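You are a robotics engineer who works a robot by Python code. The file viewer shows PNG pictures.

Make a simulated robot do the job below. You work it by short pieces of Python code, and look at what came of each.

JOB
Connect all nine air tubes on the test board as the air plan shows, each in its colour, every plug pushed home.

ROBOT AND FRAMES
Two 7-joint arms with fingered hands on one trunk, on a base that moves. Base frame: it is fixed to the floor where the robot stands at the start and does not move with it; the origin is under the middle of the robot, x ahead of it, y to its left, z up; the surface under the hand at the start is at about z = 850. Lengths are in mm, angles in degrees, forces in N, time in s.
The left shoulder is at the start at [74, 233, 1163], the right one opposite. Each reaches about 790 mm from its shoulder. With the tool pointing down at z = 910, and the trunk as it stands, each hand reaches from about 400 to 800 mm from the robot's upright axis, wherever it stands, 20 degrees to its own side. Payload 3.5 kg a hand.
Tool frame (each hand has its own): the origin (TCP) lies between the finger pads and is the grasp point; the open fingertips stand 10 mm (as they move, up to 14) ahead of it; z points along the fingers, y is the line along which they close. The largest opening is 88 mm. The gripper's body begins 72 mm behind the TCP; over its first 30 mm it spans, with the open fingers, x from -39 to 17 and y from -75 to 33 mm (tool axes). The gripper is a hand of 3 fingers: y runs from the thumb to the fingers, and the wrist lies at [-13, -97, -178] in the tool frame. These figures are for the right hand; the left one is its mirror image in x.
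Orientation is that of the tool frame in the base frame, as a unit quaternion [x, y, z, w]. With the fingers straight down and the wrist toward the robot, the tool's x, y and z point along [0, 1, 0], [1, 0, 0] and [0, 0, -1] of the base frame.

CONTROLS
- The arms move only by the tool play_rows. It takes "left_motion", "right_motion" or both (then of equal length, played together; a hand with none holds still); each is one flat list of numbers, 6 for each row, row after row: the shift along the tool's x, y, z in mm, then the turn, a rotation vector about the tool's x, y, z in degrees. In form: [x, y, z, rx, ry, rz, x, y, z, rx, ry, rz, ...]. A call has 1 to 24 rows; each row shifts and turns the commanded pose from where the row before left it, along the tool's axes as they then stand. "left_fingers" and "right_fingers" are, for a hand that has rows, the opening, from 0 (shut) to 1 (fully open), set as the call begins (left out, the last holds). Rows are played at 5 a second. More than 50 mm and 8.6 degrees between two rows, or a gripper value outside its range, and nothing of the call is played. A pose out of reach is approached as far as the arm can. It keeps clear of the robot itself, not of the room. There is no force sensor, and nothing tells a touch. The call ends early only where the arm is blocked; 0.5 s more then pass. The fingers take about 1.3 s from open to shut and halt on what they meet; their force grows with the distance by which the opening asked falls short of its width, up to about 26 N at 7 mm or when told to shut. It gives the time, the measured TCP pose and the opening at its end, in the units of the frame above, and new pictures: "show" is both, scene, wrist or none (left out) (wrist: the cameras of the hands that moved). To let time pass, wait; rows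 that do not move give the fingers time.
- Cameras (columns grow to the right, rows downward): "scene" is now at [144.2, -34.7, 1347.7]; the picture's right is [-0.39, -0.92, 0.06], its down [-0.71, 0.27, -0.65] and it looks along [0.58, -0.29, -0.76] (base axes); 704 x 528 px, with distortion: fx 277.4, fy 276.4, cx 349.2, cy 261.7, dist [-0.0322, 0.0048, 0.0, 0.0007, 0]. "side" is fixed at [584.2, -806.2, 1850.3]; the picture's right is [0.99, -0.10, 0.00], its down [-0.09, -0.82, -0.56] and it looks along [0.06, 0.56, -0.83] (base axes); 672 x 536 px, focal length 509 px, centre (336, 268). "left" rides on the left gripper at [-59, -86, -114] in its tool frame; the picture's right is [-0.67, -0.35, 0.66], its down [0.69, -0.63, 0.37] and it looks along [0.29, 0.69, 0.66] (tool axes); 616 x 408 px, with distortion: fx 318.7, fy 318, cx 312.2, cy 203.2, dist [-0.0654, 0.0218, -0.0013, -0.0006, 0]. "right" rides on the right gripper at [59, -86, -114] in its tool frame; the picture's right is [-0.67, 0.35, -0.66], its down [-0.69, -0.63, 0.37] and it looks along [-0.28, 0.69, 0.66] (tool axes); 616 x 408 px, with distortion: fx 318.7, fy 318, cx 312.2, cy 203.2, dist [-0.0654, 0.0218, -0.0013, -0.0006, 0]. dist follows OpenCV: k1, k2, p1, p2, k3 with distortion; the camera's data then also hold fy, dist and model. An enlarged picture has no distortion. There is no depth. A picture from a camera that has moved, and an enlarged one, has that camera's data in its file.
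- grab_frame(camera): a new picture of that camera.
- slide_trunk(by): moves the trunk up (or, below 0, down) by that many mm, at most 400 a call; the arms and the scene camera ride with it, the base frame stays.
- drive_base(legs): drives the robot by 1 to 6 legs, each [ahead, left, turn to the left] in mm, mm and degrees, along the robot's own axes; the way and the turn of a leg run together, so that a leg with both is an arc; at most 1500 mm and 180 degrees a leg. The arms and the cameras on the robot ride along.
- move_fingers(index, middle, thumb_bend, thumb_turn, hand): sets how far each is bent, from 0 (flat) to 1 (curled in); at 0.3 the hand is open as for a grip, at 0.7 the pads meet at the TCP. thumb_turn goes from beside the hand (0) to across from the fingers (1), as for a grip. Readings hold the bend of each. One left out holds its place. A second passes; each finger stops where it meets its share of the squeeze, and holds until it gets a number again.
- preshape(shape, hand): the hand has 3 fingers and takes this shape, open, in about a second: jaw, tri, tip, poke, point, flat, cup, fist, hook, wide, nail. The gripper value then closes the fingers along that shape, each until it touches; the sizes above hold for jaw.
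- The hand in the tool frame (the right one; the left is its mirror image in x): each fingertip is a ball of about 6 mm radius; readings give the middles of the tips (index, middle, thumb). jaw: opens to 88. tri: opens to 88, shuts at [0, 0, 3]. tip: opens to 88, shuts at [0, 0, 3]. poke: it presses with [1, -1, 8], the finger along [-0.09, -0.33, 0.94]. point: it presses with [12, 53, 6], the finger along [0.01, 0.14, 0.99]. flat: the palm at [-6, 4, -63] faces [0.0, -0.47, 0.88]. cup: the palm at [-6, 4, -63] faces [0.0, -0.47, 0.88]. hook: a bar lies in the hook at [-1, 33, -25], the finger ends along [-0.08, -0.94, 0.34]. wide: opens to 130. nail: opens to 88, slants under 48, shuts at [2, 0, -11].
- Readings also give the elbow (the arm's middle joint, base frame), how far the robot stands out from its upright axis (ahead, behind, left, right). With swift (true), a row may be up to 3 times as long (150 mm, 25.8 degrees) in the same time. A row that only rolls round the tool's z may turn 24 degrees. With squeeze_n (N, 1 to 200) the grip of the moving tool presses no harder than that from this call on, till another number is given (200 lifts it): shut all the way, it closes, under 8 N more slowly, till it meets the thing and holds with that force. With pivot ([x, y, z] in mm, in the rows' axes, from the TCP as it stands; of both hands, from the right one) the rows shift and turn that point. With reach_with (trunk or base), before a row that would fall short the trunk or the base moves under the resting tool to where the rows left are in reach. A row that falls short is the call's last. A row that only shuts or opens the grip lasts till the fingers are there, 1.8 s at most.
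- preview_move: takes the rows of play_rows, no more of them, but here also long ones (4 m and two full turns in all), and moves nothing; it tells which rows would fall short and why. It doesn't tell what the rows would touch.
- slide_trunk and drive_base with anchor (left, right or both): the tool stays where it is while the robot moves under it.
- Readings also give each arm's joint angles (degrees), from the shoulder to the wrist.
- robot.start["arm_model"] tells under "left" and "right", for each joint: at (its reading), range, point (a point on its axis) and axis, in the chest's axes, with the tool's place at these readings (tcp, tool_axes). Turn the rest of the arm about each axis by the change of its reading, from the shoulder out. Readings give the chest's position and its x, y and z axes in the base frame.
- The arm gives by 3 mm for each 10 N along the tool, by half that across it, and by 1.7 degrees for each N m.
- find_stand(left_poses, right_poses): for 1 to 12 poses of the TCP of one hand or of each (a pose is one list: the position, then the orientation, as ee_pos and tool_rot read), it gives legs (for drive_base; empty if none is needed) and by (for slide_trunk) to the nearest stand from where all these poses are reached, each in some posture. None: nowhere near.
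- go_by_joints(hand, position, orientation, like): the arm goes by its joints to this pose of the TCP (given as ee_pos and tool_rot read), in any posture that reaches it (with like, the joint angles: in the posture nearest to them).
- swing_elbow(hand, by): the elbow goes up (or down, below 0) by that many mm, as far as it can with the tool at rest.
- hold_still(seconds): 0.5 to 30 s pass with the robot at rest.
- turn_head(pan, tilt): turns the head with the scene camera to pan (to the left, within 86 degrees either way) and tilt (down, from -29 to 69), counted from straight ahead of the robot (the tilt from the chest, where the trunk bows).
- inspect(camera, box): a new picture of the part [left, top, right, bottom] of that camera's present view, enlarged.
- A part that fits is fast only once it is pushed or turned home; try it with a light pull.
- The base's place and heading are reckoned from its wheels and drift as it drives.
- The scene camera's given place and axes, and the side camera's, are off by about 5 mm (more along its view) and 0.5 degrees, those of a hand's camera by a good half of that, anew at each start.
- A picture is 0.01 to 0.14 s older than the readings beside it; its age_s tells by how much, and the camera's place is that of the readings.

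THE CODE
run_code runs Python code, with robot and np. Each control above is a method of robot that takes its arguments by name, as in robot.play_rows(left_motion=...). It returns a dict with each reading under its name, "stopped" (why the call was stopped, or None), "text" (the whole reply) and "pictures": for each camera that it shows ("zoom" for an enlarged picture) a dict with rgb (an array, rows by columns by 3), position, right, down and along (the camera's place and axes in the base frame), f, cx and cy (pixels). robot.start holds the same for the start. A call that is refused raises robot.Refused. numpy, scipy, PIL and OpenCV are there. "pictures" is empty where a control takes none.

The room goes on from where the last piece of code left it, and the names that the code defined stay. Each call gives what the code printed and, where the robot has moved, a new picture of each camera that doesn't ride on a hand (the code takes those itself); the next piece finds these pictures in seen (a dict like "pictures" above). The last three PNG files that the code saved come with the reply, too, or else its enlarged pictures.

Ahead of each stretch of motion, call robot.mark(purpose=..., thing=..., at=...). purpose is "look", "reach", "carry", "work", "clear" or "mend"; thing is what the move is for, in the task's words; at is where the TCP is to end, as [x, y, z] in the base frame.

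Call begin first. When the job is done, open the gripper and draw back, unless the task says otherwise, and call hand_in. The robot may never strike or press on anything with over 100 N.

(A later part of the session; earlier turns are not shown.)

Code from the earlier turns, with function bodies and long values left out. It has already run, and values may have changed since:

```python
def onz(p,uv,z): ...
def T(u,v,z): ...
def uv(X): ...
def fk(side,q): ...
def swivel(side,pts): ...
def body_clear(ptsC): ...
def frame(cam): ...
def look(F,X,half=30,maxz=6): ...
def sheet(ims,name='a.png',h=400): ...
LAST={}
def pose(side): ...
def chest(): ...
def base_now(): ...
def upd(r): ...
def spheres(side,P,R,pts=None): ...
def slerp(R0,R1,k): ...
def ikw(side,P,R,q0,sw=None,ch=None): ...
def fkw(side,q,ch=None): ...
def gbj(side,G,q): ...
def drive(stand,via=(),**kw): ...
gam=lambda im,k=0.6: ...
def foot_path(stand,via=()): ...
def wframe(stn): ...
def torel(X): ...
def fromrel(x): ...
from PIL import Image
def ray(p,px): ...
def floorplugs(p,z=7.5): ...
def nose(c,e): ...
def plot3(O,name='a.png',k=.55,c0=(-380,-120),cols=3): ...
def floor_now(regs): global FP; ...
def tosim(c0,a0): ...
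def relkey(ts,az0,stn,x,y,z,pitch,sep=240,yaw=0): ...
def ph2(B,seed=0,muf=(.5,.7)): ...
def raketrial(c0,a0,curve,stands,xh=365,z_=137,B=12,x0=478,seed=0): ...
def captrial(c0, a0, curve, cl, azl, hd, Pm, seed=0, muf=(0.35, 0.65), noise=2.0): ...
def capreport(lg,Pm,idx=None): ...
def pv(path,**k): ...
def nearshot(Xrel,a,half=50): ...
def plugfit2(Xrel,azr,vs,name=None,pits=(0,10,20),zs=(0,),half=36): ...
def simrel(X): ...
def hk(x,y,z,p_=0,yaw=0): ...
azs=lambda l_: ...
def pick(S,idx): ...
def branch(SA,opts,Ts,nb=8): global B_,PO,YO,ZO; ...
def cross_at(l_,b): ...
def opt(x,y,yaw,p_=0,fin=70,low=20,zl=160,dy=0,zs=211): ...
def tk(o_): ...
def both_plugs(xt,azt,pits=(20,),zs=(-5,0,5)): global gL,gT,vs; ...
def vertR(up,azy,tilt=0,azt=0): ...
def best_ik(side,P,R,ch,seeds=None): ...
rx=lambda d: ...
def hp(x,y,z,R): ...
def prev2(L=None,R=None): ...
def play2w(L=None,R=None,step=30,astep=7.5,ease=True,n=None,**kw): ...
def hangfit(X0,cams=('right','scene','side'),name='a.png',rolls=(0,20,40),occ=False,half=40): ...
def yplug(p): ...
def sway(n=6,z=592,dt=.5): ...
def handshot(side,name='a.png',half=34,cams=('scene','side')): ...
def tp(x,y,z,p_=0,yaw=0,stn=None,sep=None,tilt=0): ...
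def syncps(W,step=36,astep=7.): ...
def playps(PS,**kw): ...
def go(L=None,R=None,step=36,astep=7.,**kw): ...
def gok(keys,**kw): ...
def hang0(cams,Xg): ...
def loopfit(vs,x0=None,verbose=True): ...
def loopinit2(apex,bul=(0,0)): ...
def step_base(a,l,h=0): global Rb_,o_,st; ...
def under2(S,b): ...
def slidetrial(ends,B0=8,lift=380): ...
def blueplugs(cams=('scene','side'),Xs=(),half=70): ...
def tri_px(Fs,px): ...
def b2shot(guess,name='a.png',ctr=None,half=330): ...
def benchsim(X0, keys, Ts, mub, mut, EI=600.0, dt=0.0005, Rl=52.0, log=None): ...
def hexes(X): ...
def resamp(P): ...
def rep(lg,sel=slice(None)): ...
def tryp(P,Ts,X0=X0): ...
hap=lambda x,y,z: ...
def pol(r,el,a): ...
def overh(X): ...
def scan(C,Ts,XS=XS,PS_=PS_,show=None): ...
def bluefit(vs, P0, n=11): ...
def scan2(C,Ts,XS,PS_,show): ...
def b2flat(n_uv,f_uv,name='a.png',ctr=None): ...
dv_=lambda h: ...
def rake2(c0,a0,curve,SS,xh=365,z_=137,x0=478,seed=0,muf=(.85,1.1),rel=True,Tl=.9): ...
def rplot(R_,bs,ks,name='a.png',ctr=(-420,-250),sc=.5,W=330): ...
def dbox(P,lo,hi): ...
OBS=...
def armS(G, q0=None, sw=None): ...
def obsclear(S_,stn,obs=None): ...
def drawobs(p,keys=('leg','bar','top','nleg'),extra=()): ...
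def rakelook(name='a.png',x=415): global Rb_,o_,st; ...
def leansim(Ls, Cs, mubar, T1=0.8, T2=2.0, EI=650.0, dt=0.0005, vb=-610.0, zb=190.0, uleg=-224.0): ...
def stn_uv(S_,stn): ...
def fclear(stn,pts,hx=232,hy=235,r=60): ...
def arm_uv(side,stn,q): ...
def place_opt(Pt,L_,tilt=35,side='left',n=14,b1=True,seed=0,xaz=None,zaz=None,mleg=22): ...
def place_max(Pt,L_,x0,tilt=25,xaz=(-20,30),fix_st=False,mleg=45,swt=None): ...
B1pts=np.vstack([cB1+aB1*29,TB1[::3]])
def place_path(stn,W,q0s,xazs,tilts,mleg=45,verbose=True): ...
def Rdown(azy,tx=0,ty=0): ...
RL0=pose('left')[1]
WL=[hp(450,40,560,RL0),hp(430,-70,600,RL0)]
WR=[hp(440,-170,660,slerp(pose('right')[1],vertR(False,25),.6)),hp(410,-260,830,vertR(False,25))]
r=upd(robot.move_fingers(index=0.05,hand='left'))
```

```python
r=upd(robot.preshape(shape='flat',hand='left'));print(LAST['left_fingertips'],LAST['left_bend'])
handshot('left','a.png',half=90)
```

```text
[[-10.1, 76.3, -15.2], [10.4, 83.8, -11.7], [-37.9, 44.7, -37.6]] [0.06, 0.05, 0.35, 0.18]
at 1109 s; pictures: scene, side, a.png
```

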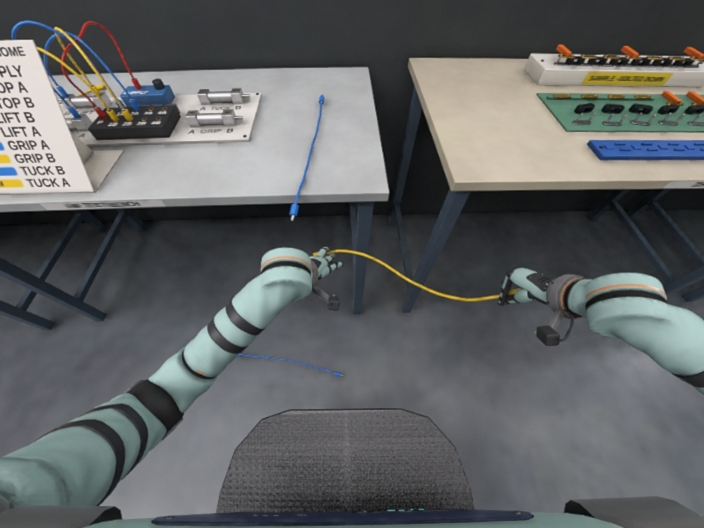

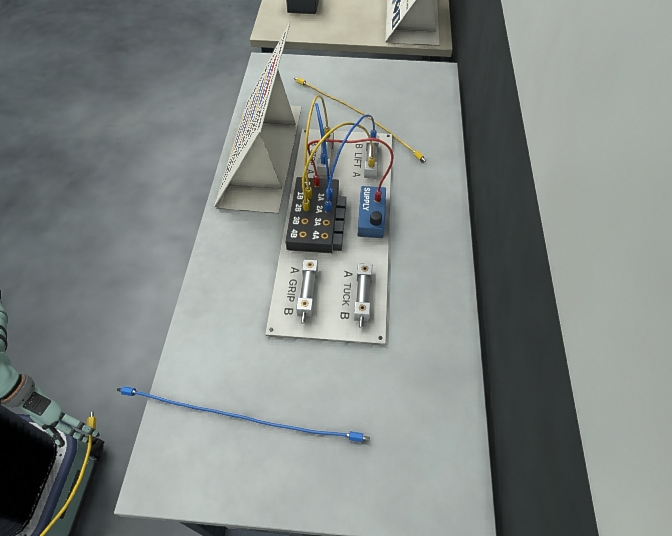

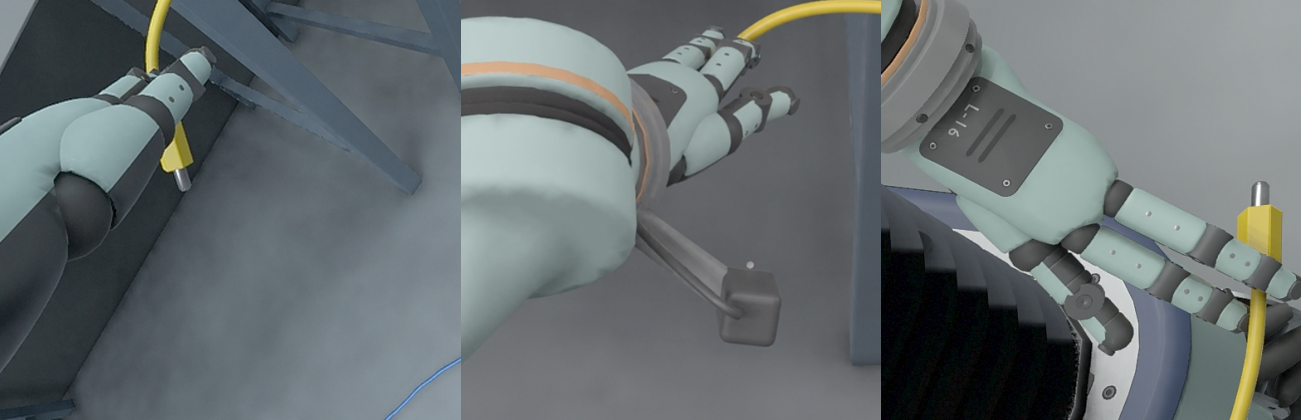

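```python
r=upd(robot.move_fingers(index=0.45,hand='left'));print(LAST['left_fingertips'],LAST['left_bend'])
handshot('right','a.png',half=45,cams=('scene',))
```

```text
[[-7.4, 66.5, -7.9], [9.0, 89.8, -16.3], [-33.9, 48.1, -39.8]] [0.16, 0.0, 0.32, 0.0]
at 1114 s; pictures: scene, side, a.png
```

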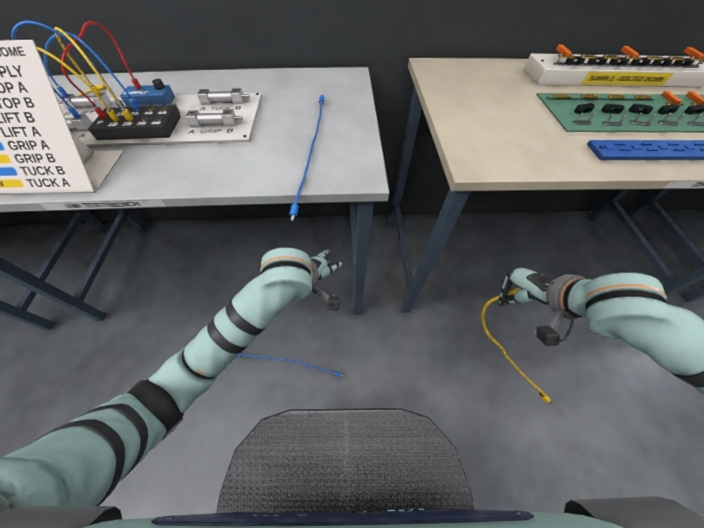

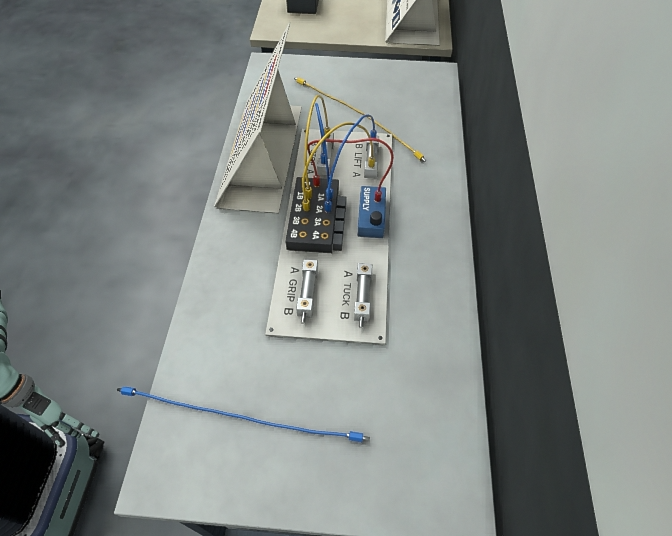

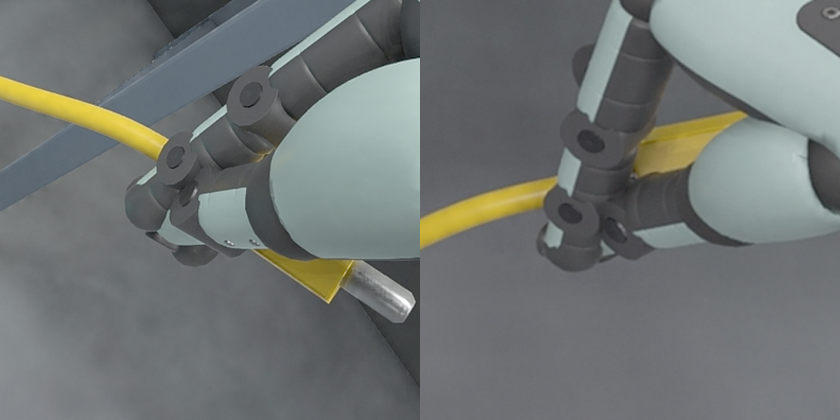

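```python
robot.mark(purpose='reach',thing='blue air tube on the bench',at=[float(v) for v in T(-320,-452,900)])
r=upd(robot.preshape(shape='tri',hand='left'))
go(None,[hp(310,-420,835,vertR(False,-5)),hp(200,-520,835,vertR(False,-30))],step=22)
def jclear(side,q0,q1,n=12):
    pc,Rc=chest();out=[]
    for k in np.linspace(0,1,n+1):
        q=np.array(q0,float)*(1-k)+np.array(q1,float)*k;P,R=fkw(side,q,(pc,Rc));pts=fk(side,q)[2];S=spheres(side,P,R,pts@Rc.T+pc);Su=np.array([uv(x) for x in S[:,:3]])
        out.append([*torel(P),min((dbox(Su,*v)-S[:,3]).min() for v in OBS.values()),body_clear(pts)])
    return np.array(out).round().astype(int)
GH=(T(-425,-452,935),Rdown(88,15));qh=ikw('left',GH[0],GH[1],[98,24,-103,71,-134,100,-62],118);print(qh.round())
print(jclear('left',LAST['left_joint angles'],qh).tolist())
```

```text
right 17 rows t 1119.5 tcp rel [ 199.1 -518.9  837.4] miss [-0.7  1.2 -0.6] 0.1 deg grip 0.2 q [-54  42  42 135  63 -63  48] elbow [-174. -424. 1046.]
[ 109.   41.  -98.   87. -119.  111.  -62.]
[[447, 58, 764, 102, 113], [501, 22, 806, 91, 131], [540, -18, 861, 104, 146], [557, -62, 920, 122, 160], [549, -107, 971, 148, 173], [520, -147, 1002, 171, 185], [481, -174, 1006, 161, 196], [447, -180, 984, 160, 206], [429, -160, 946, 166, 213], [435, -113, 909, 174, 219], [461, -45, 889, 140, 220], [497, 33, 898, 86, 221], [529, 111, 935, 91, 223]]
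at 1120 s; pictures: scene, side
```

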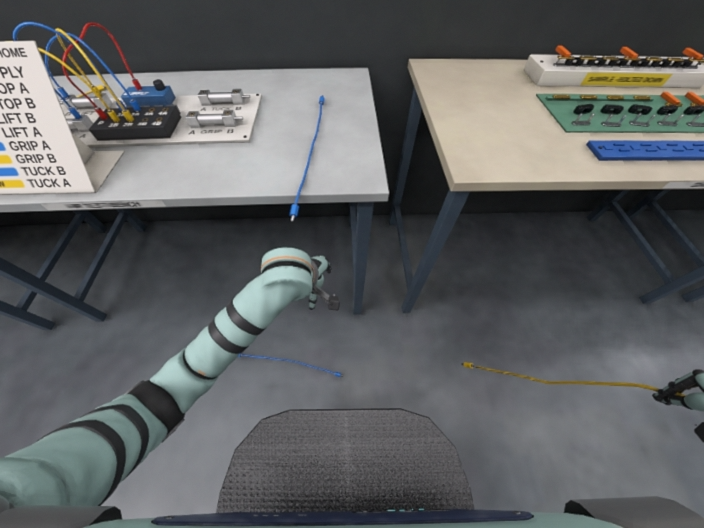

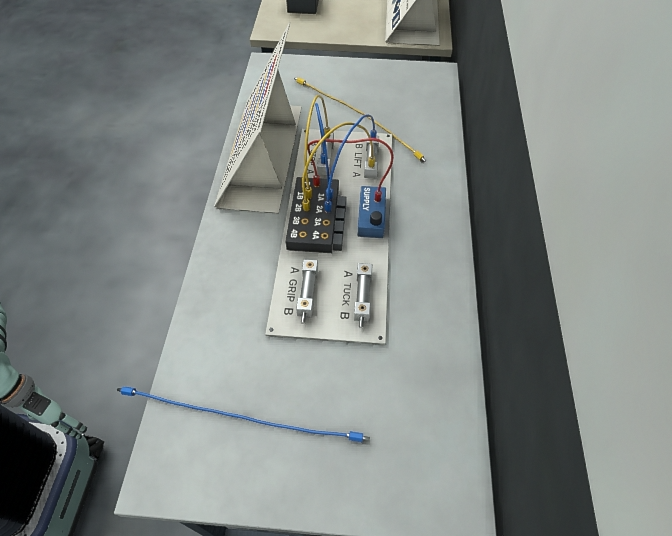

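```python
q0=np.array(LAST['left_joint angles'],float)
try: gbj('left',GH,qh)
except robot.Refused as e:
    print('refused',e);qm=(q0+qh)/2;gbj('left',fkw('left',qm,chest()),qm);gbj('left',GH,qh)
FP=B1pts.copy();print(foot_path((-853,-560,0)))
drive((-853,-560,0));st=base_now();o_,Rb_=wframe(st)
Fs={c:frame(c) for c in ('scene','side','left')};Xg=T(-340,-452,845)
ps=[look(Fs[c],Xg,70) for c in ('left','scene','side')];sheet([gam(p['rgb'],.7) for p in ps if p is not None],'a.png',400)
Image.fromarray(Fs['left']['rgb']).save('b.png')
```

```text
left t 1126.2 at [-423.21 -451.81  935.3 ] q [ 109   41  -99   88 -118  110  -61] elbow [-583. -262. 1221.]
[56]
t 1129.0 base [-849.15 -561.37    0.33] L [-323.52 -448.46  937.1 ] R [ -652.47 -1078.52   839.  ]
at 1131 s; pictures: scene, side, a.png, b.png
```

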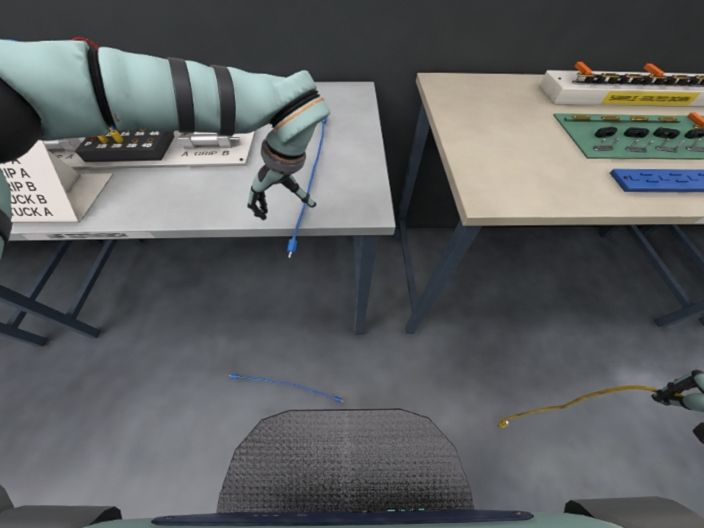

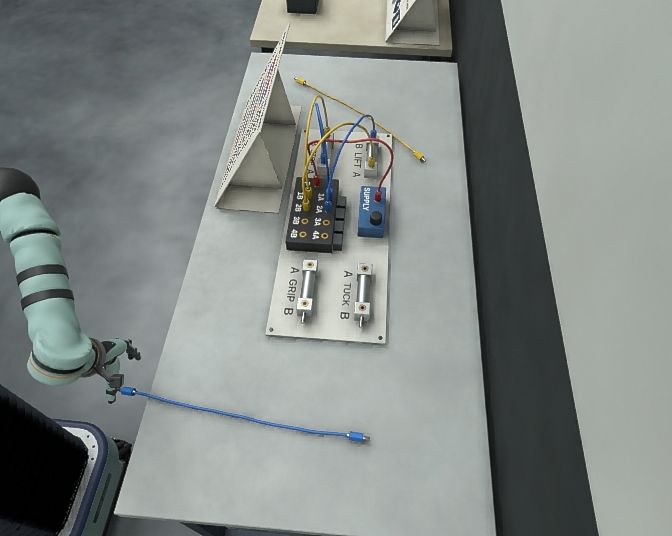

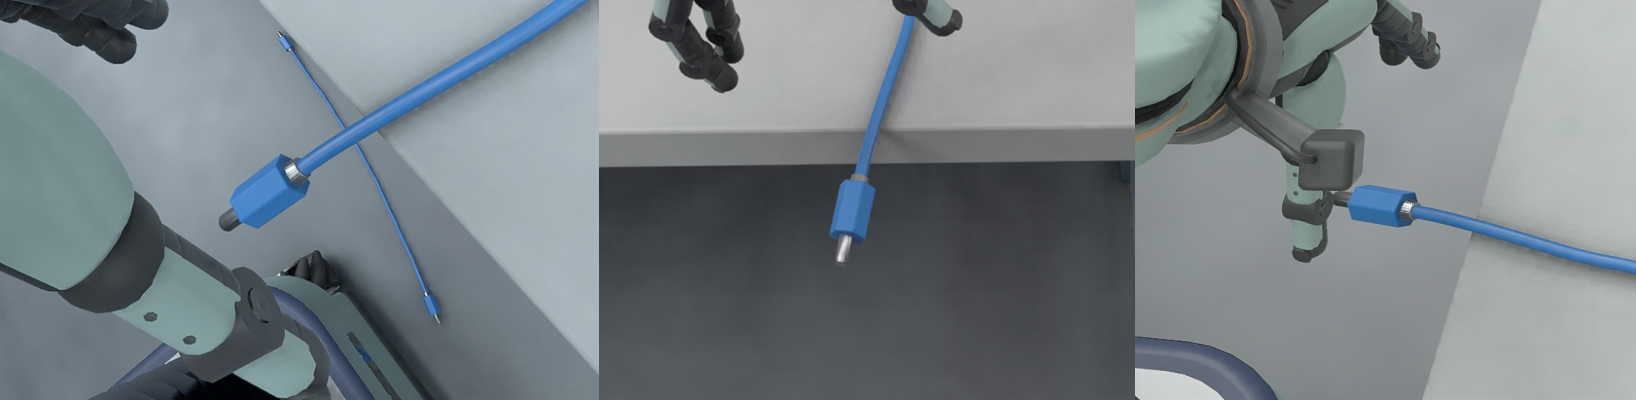

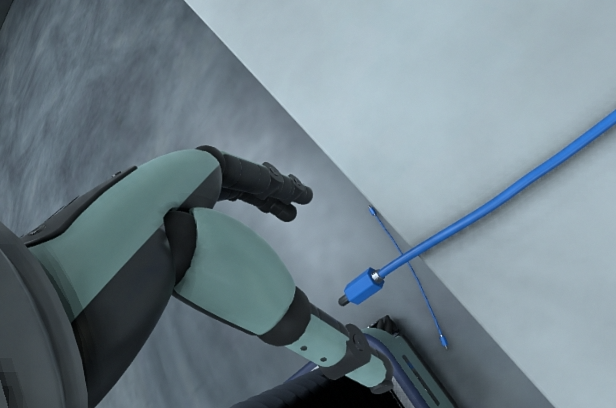

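```python
def sheetpx(ps,h,i,q):
    off=sum(int(p['rgb'].shape[1]*h/p['rgb'].shape[0]) for p in ps[:i]);k=ps[i]['rgb'].shape[0]/h;return ((q[0]-off+.5)*k-.5,(q[1]+.5)*k-.5)
def tri_l(Ls):
    A_=sum(np.eye(3)-np.outer(d,d)/(d@d) for o,d in Ls);b=sum((np.eye(3)-np.outer(d,d)/(d@d))@o for o,d in Ls);Y=np.linalg.solve(A_,b);return Y,[round(float(np.linalg.norm(np.cross(Y-o,d/np.linalg.norm(d)))),1) for o,d in Ls]
for nm,qs in (('collar',((294,172),(861,177))),('tip',((224,225),(842,263)))):
    Y,m=tri_l([ray(ps[i],sheetpx(ps,400,i,q)) for i,q in enumerate(qs)]);print(nm,uv(Y).round(1),m)
    if nm=='collar': Ycol=Y
print('edge left',[uv(onz(ps[0],sheetpx(ps,400,0,q),849.4)).round(1) for q in ((260,0),(385,137),(598,372))])
print('edge scene',[uv(onz(ps[1],sheetpx(ps,400,1,q),849.4)).round(1) for q in ((610,134),(1130,127))])
print('tube left',[uv(onz(ps[0],sheetpx(ps,400,0,q),852.6)).round(1) for q in ((378,120),(440,84),(520,36))])
print('side collar',uv(onz(ps[2],sheetpx(ps,400,2,(1410,211)),uv(Ycol)[2])).round(1),'edge',uv(onz(ps[2],sheetpx(ps,400,2,(1475,215)),849.4)).round(1))
```

```text
collar [-332.6 -448.4  852. ] [0.3, 0.3]
tip [-373.2 -442.2  839.4] [0.2, 0.2]
edge left [array([-301.3, -388.6,  849.4]), array([-300.4, -458.7,  849.4]), array([-299.5, -541. ,  849.4])]
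edge scene [array([-304.2, -323.5,  849.4]), array([-300. , -576.7,  849.4])]
tube left [array([-297.8, -453.7,  852.6]), array([-275.1, -457.9,  852.6]), array([-248.1, -462.5,  852.6])]
side collar [-323.8 -458.4  852. ] edge [-294.8 -456.9  849.4]
at 1131 s; pictures: none, as the robot has not moved
```

```python
Rg=Rdown(89,15);Ng=T(-320.5,-450.4,850.5);Gg=(Ng+Rg@[0,0,15.],Rg)
robot.mark(purpose='reach',thing='blue air tube on the bench',at=[float(v) for v in Gg[0]])
go([(Gg[0]-Rg@[0,0,50.],Rg),Gg],None,step=16,left_fingers=.36)
handshot('left','a.png',half=40);print(LAST['left_fingertips'])
```

```text
left 10 rows t 1133.8 tcp rel [529.6 106.  833.6] miss [ 0.6  1.9 -2.4] 0.3 deg grip 31.5 q [  99   34 -100   82 -122  101  -55] elbow [ 379.  285. 1154.]
[[-7.0, 21.5, 3.3], [7.0, 22.0, 3.3], [0.2, -22.6, 2.5]]
at 1136 s; pictures: scene, side, a.png
```

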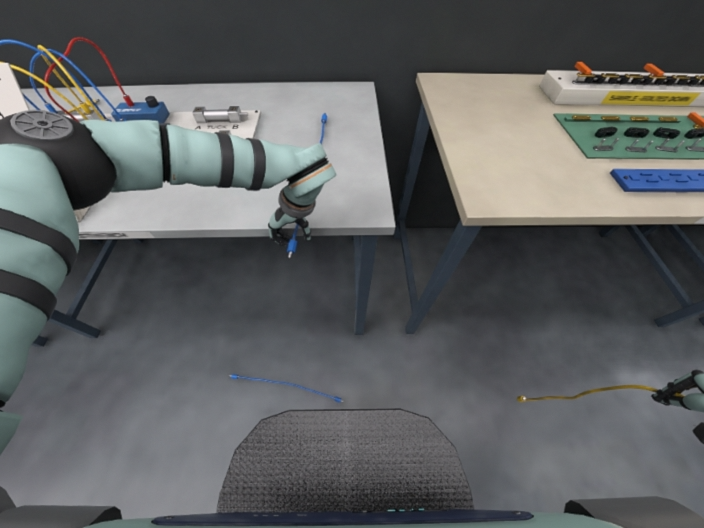

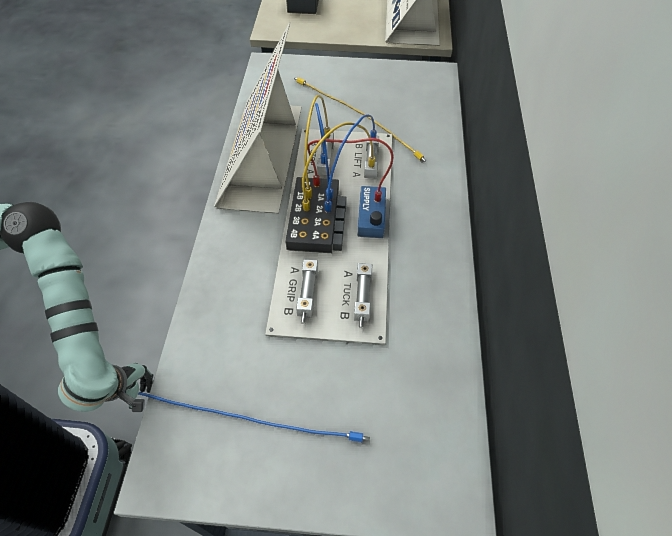

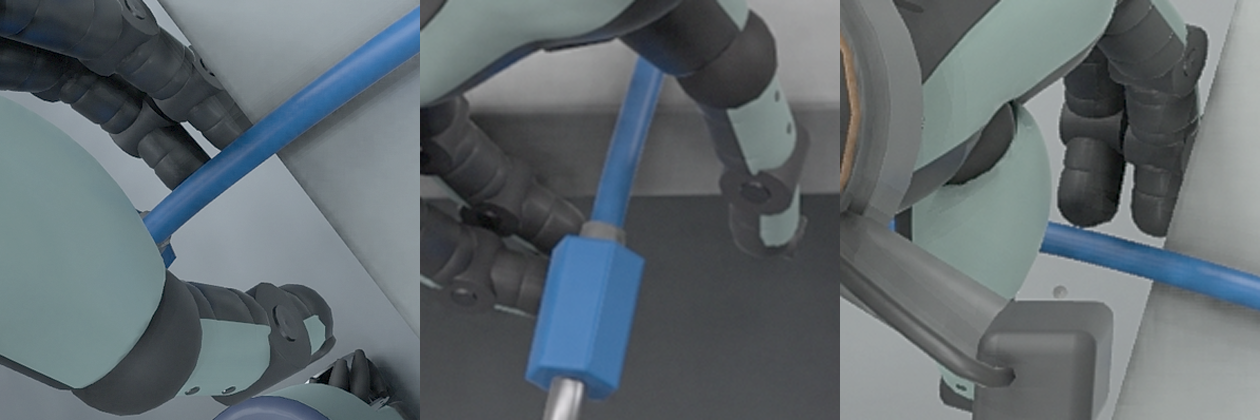

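```python
r=upd(robot.play_rows(left_motion=[0.]*6,left_fingers=0.,squeeze_n=6));print(LAST['left_grip_width'],LAST['left_fingertips'],LAST['left_bend'])
handshot('left','a.png',half=40)
```

```text
0.1 [[-7.9, -0.1, 3.4], [8.5, 3.1, 3.0], [0.4, -3.7, 2.8]] [0.71, 0.71, 0.7, 1.0]
at 1142 s; pictures: scene, side, a.png
```

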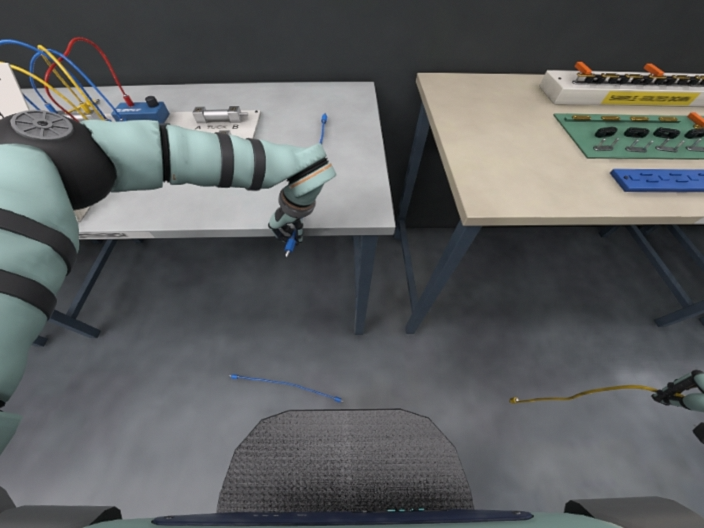

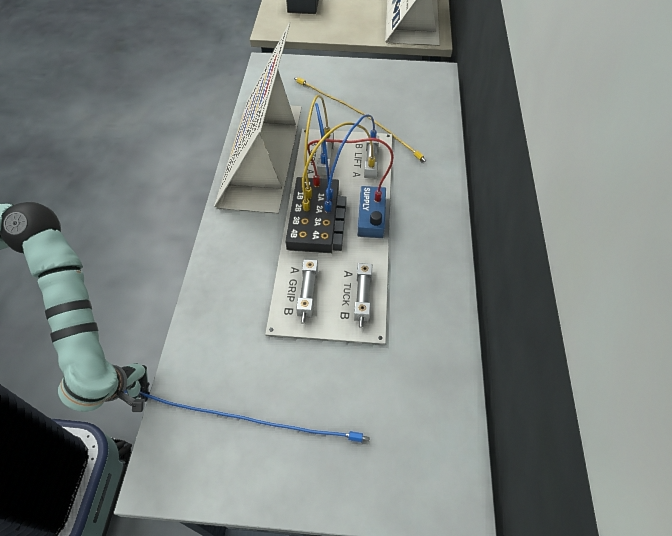

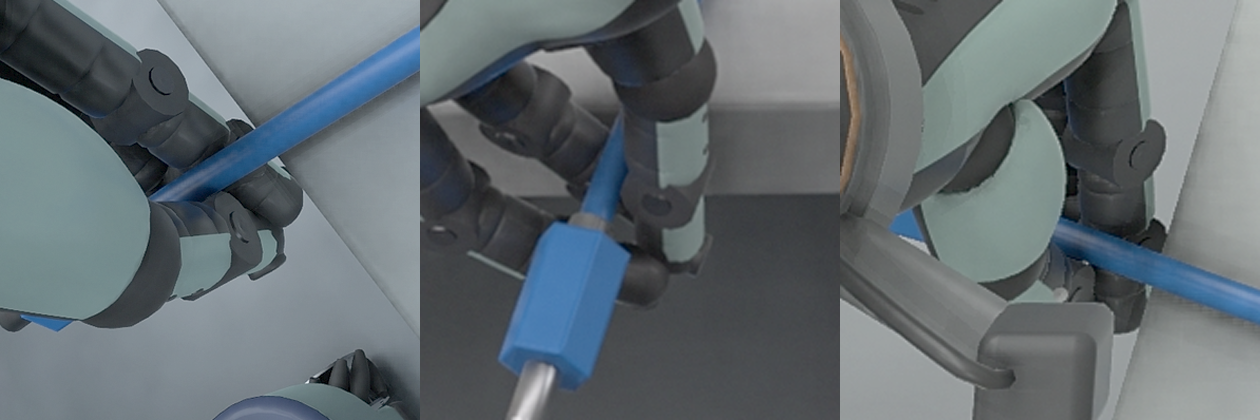

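```python
robot.mark(purpose='carry',thing='blue air tube, as a ledge for the floor tube',at=[float(v) for v in T(-270,-455,1340)])
go([(T(-316,-454,880),Rg),(T(-265,-460,1060),Rdown(85,10))],None,step=22)
handshot('left','a.png',half=45);print(LAST['left_fingertips'])
```

```text
left 14 rows t 1146.2 tcp rel [ 584.4   93.6 1061.3] miss [-0.7 -4.4  1.3] 0.4 deg grip 0.1 q [ 125   30 -108   61 -112  122  -91] elbow [ 353.  225. 1286.]
[[-7.4, 0.3, 2.9], [8.5, 3.1, 3.0], [0.6, -3.0, 2.3]]
at 1148 s; pictures: scene, side, a.png
```

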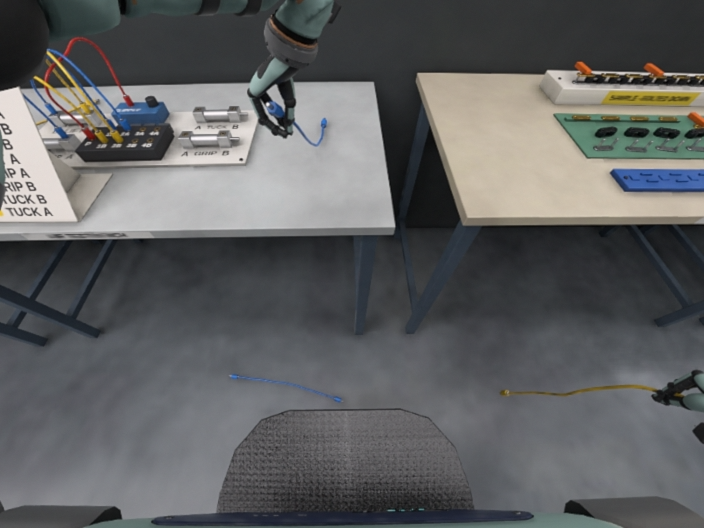

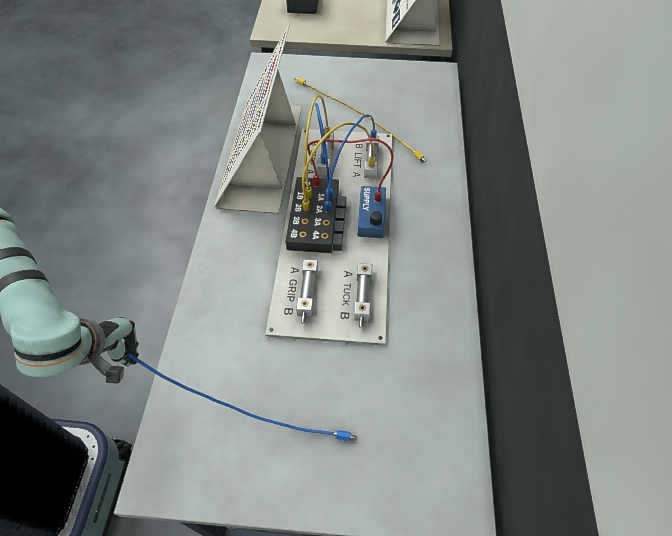

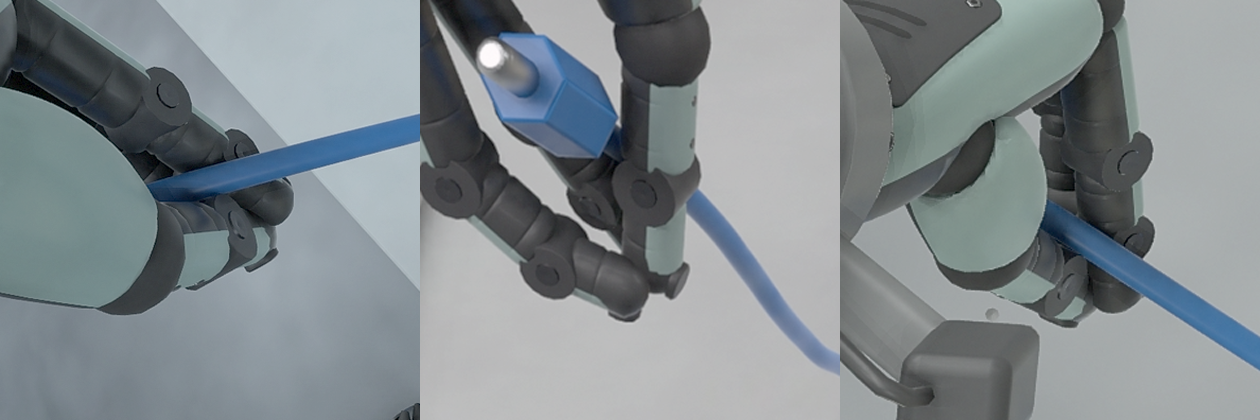

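```python
r=upd(robot.slide_trunk(by=240));print(LAST['trunk travel left (down, up)'],uv(pose('left')[0]).round(),torel(pose('right')[0]).round(),LAST['left_joint angles'])
handshot('left','a.png',half=45)
```

```text
[-451.0, 4.0] [-264. -464. 1299.] [ 195. -519. 1078.] [114.3, 14.3, -122.7, 33.2, -99.2, 118.4, -105.9]
at 1157 s; pictures: scene, side, a.png
```

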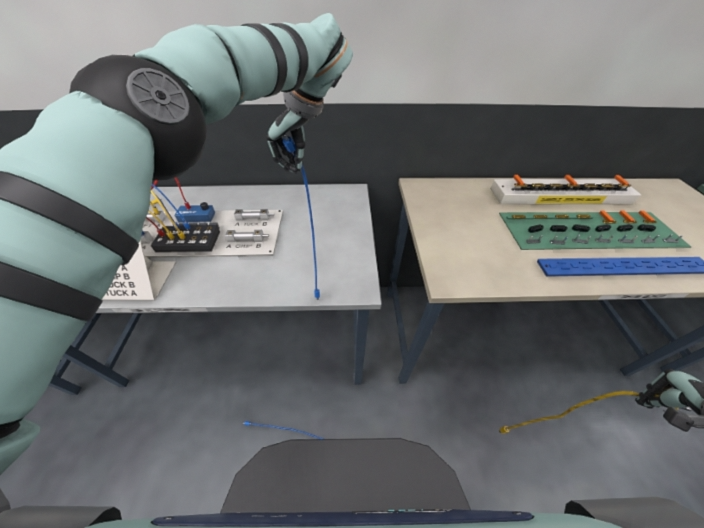

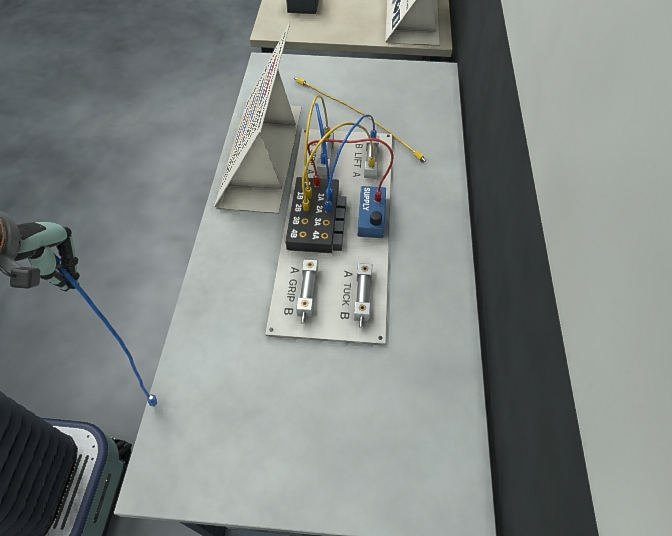

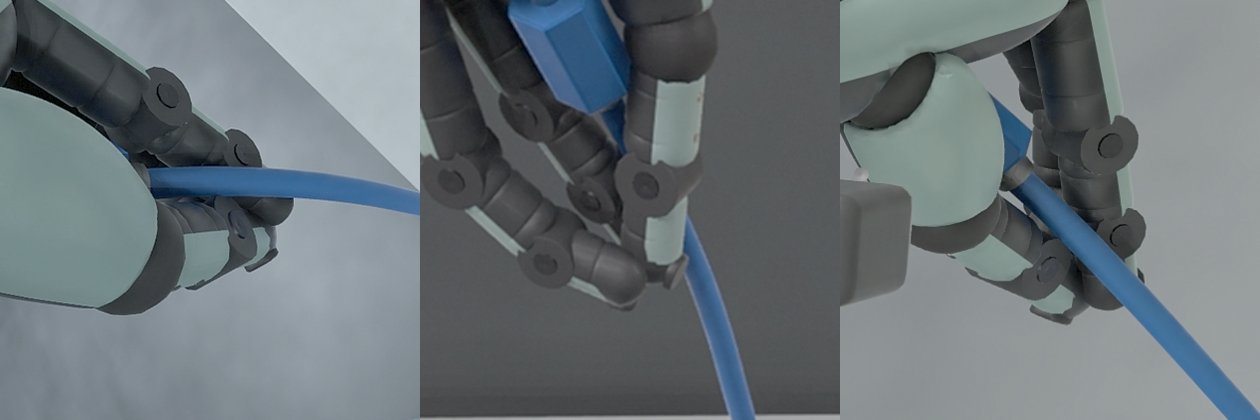

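```python
def Rdn(azy_rel,tx=0,ty=0): return Rdown(azy_rel+st[2],tx,ty)
WL=[(fromrel([572,100,1330]),Rdn(80,10)),(fromrel([470,170,1310]),Rdn(50,10)),(fromrel([420,270,1170]),Rdn(-10,5)),(fromrel([385,365,1000]),Rdn(-95,-8))]
print(prev2(WL,None))
r=go(WL,None,step=24,astep=6.)
handshot('left','a.png',half=45)
```

```text
left hand would fall short: row 4 (row 4: joint 7 at its end (1 is at the shoulder); short by 136.0 mm and 59.0 degrees; another posture of the arm reaches the last pose; with reach_with the robot looks for a place from which the rows are in reach)
NOT PLAYED left hand would fall short: row 4 (row 4: joint 7 at its end (1 is at the shoulder); short by 136.0 mm and 59.0 degrees; another posture of the arm reaches the last pose; with reach_with the robot looks for a place from which the rows are in reach)
at 1162 s; pictures: scene, side, a.png
```

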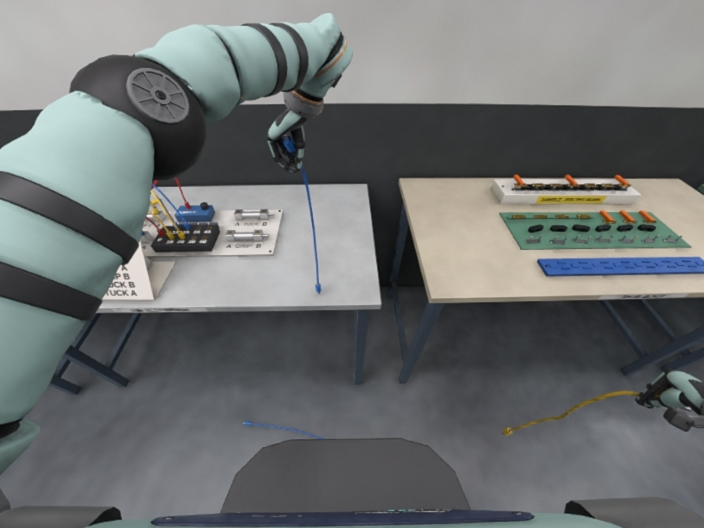

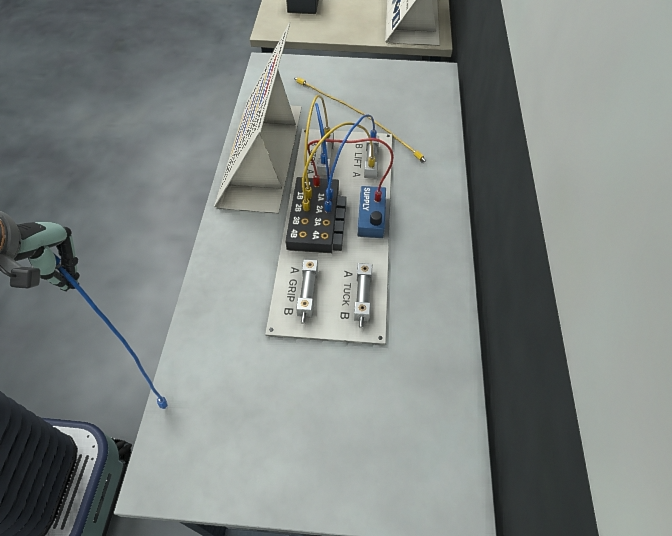

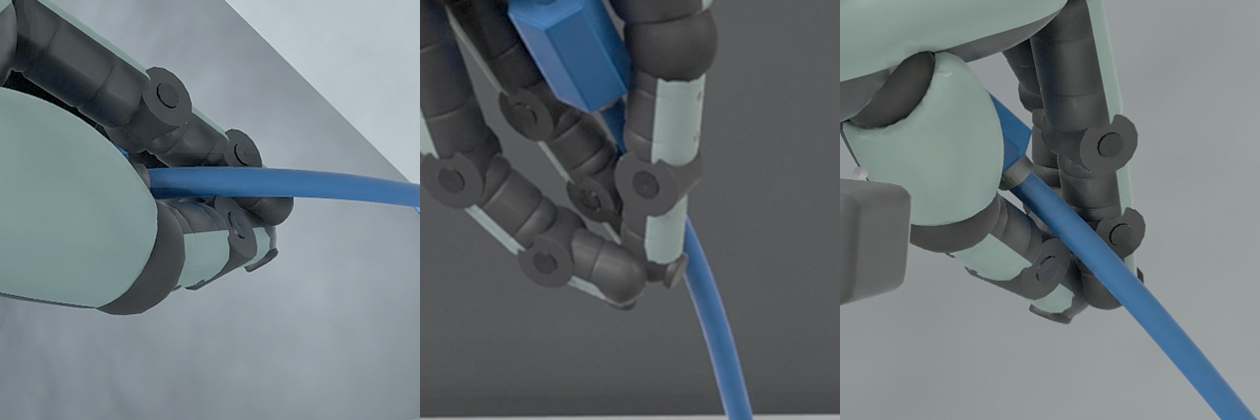

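```python
WL=[(fromrel([560,100,1322]),Rdn(92,10)),(fromrel([440,160,1280]),Rdn(135,10)),(fromrel([385,270,1130]),Rdn(200,5)),(fromrel([385,365,1000]),Rdn(265,-8))]
print(prev2(WL,None))
q=np.array(LAST['left_joint angles'],float)
for G,sw in zip(WL,(140,130,115,100)):
    q=ikw('left',G[0],G[1],q,sw);print(q.round())
```

```text
every row is in reach
[ 117.   19. -117.   42. -105.  125.  -99.]
[ 118.   44. -112.   85.  -92.  120.  -37.]
[  86.   65. -100.   93.  -83.   99.   23.]
[ 35.  69. -57.  72. -73.  82.  50.]
at 1165 s; pictures: scene, side
```

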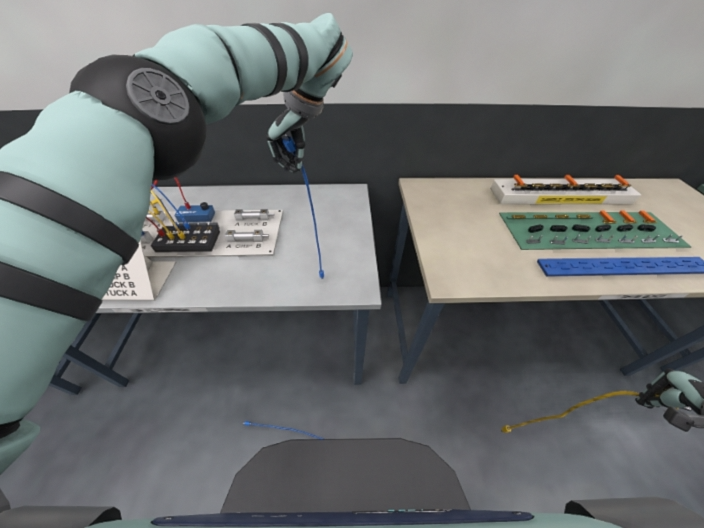

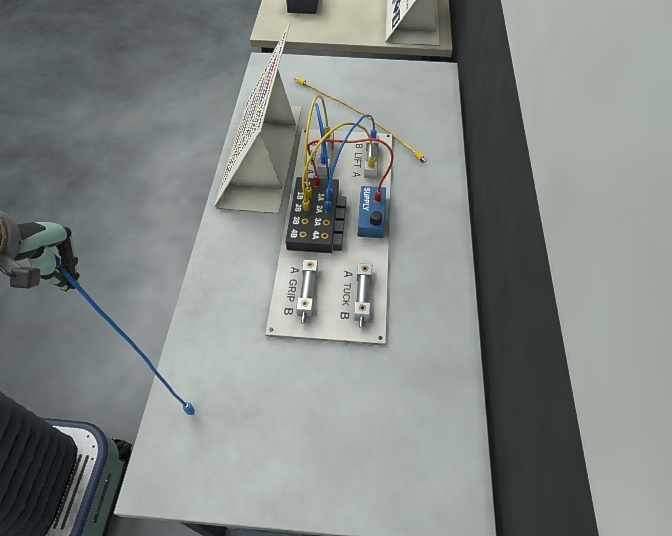

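```python
r=go(WL,None,step=24,astep=6.)
handshot('left','a.png',half=45)
print('sw',swivel('left',fk('left',np.array(LAST['left_joint angles'],float))[2]))
```

```text
left 37 rows t 1176.3 tcp rel [ 381.3  365.1 1000.7] miss [-3.7  0.4  0.7] 0.1 deg grip 0.1 q [ 58  73 -98  75 -42  69  41] elbow [ 191.  493. 1355.]
sw 126.0339780658037
at 1178 s; pictures: scene, side, a.png
```

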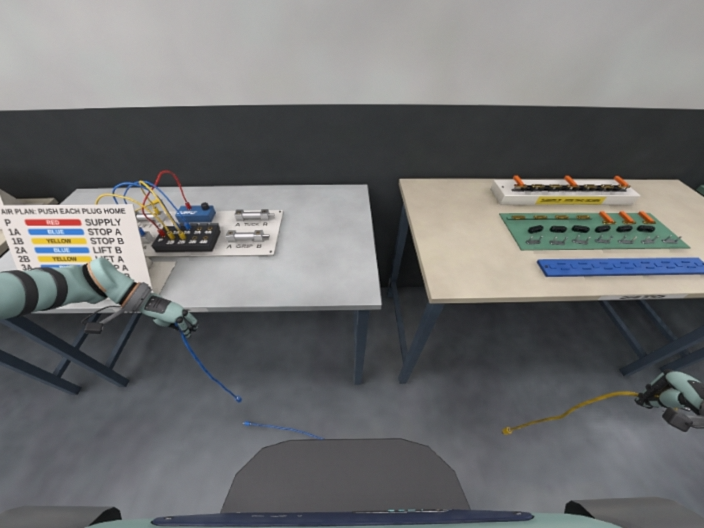

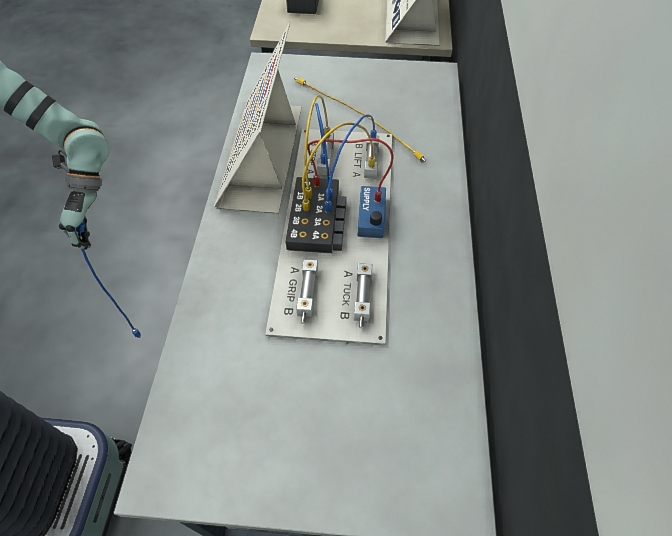

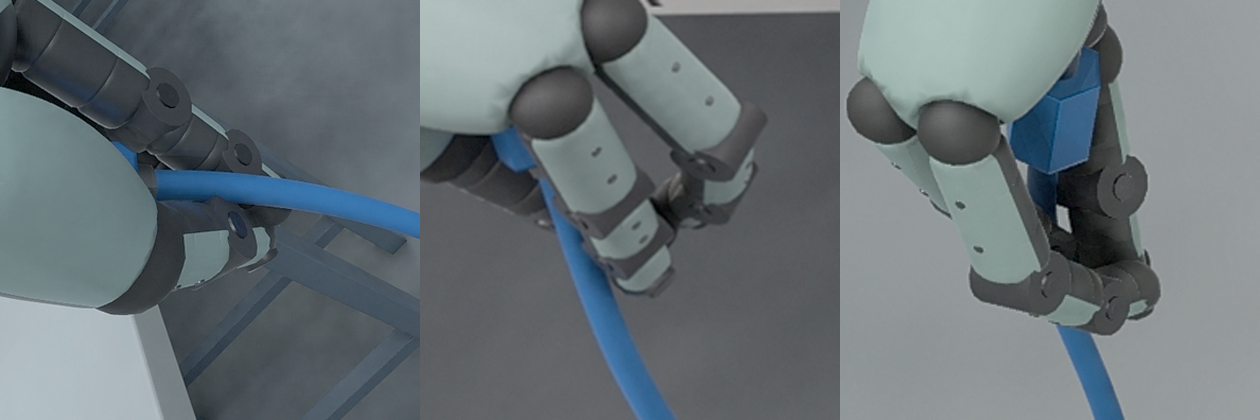

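```python
for by in (-400,-70):
    r=upd(robot.slide_trunk(by=by));print(LAST['trunk travel left (down, up)'],torel(pose('left')[0]).round(),torel(pose('right')[0]).round(),LAST['left_joint angles'],LAST['right_joint angles'])
print('sw',swivel('left',fk('left',np.array(LAST['left_joint angles'],float))[2]),torel(LAST['left_elbow']).round(),torel(LAST['right_elbow']).round())
handshot('left','a.png',half=45)
```

```text
[-51.0, 404.0] [382. 366. 603.] [ 193. -517.  680.] [46.8, 103.3, -66.8, 107.9, -42.4, 57.1, 44.8] [-66.8, 36.1, 49.2, 138.7, 66.1, -37.8, 37.3]
[0.0, 455.0] [381. 366. 552.] [ 194. -517.  629.] [31.3, 112.0, -49.5, 113.8, -33.8, 53.4, 39.4] [-66.7, 29.4, 52.2, 139.0, 75.9, -33.5, 24.7]
sw 117.02463110857278 [233. 527. 947.] [-126. -355.  932.]
at 1190 s; pictures: scene, side, a.png
```

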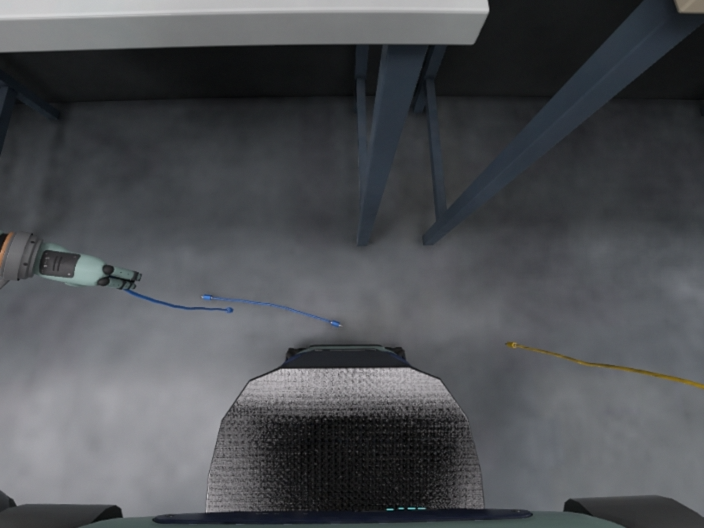

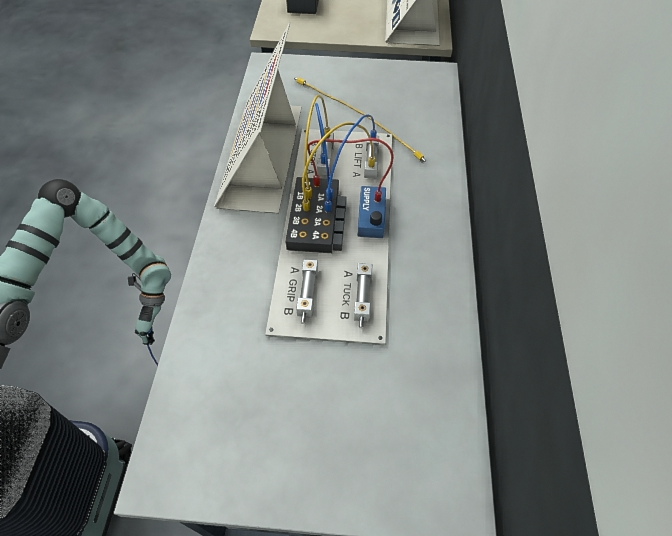

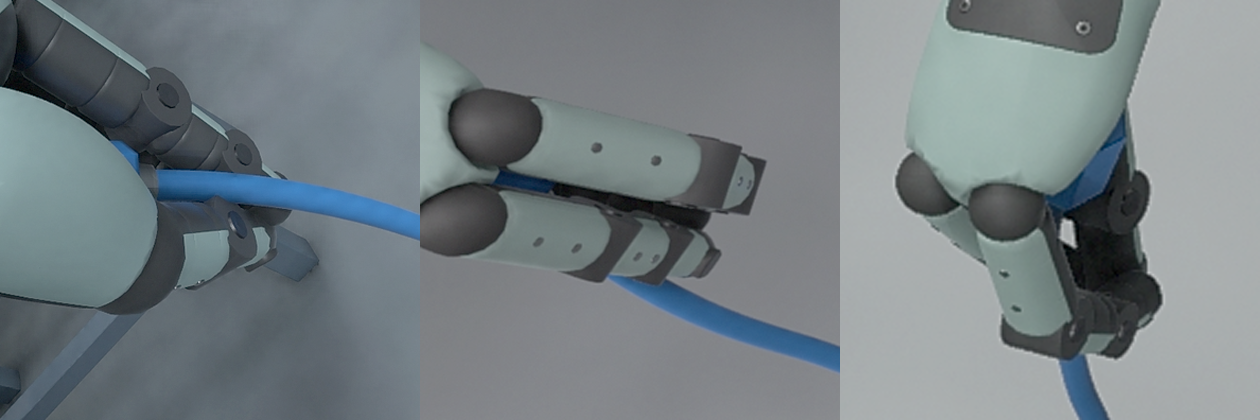

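```python
robot.mark(purpose='carry',thing='blue air tube, as a ledge for the floor tube',at=[float(v) for v in T(-455,-452,550)])
print(foot_path((-856,-798,-3)))
drive((-856,-798,-3));st=base_now();o_,Rb_=wframe(st)
F=frame('scene');pz=look(F,T(-200,-615,100),170);pb=look(F,T(-530,-490,7),110);pl=floorplugs(pb)
sheet([drawobs(pz,('leg','bar')),gam(pb['rgb'],.6)],'a.png',525)
Image.fromarray(drawobs(frame('left'),('leg','bar'))).save('b.png')
```

```text
[52]
t 1199.7 base [-855.43 -793.51   -2.97] L [-455.53 -453.05  550.4 ] R [ -688.67 -1325.34   628.6 ]
  plug rel [349. 537.   8.] uv [-479. -275.    8.] nose az 82
  plug rel [345. 411.   8.] uv [-489. -401.    8.] nose az -45
  plug rel [288. 285.   7.] uv [-553. -524.    7.] nose az -109
at 1203 s; pictures: scene, side, a.png, b.png
```

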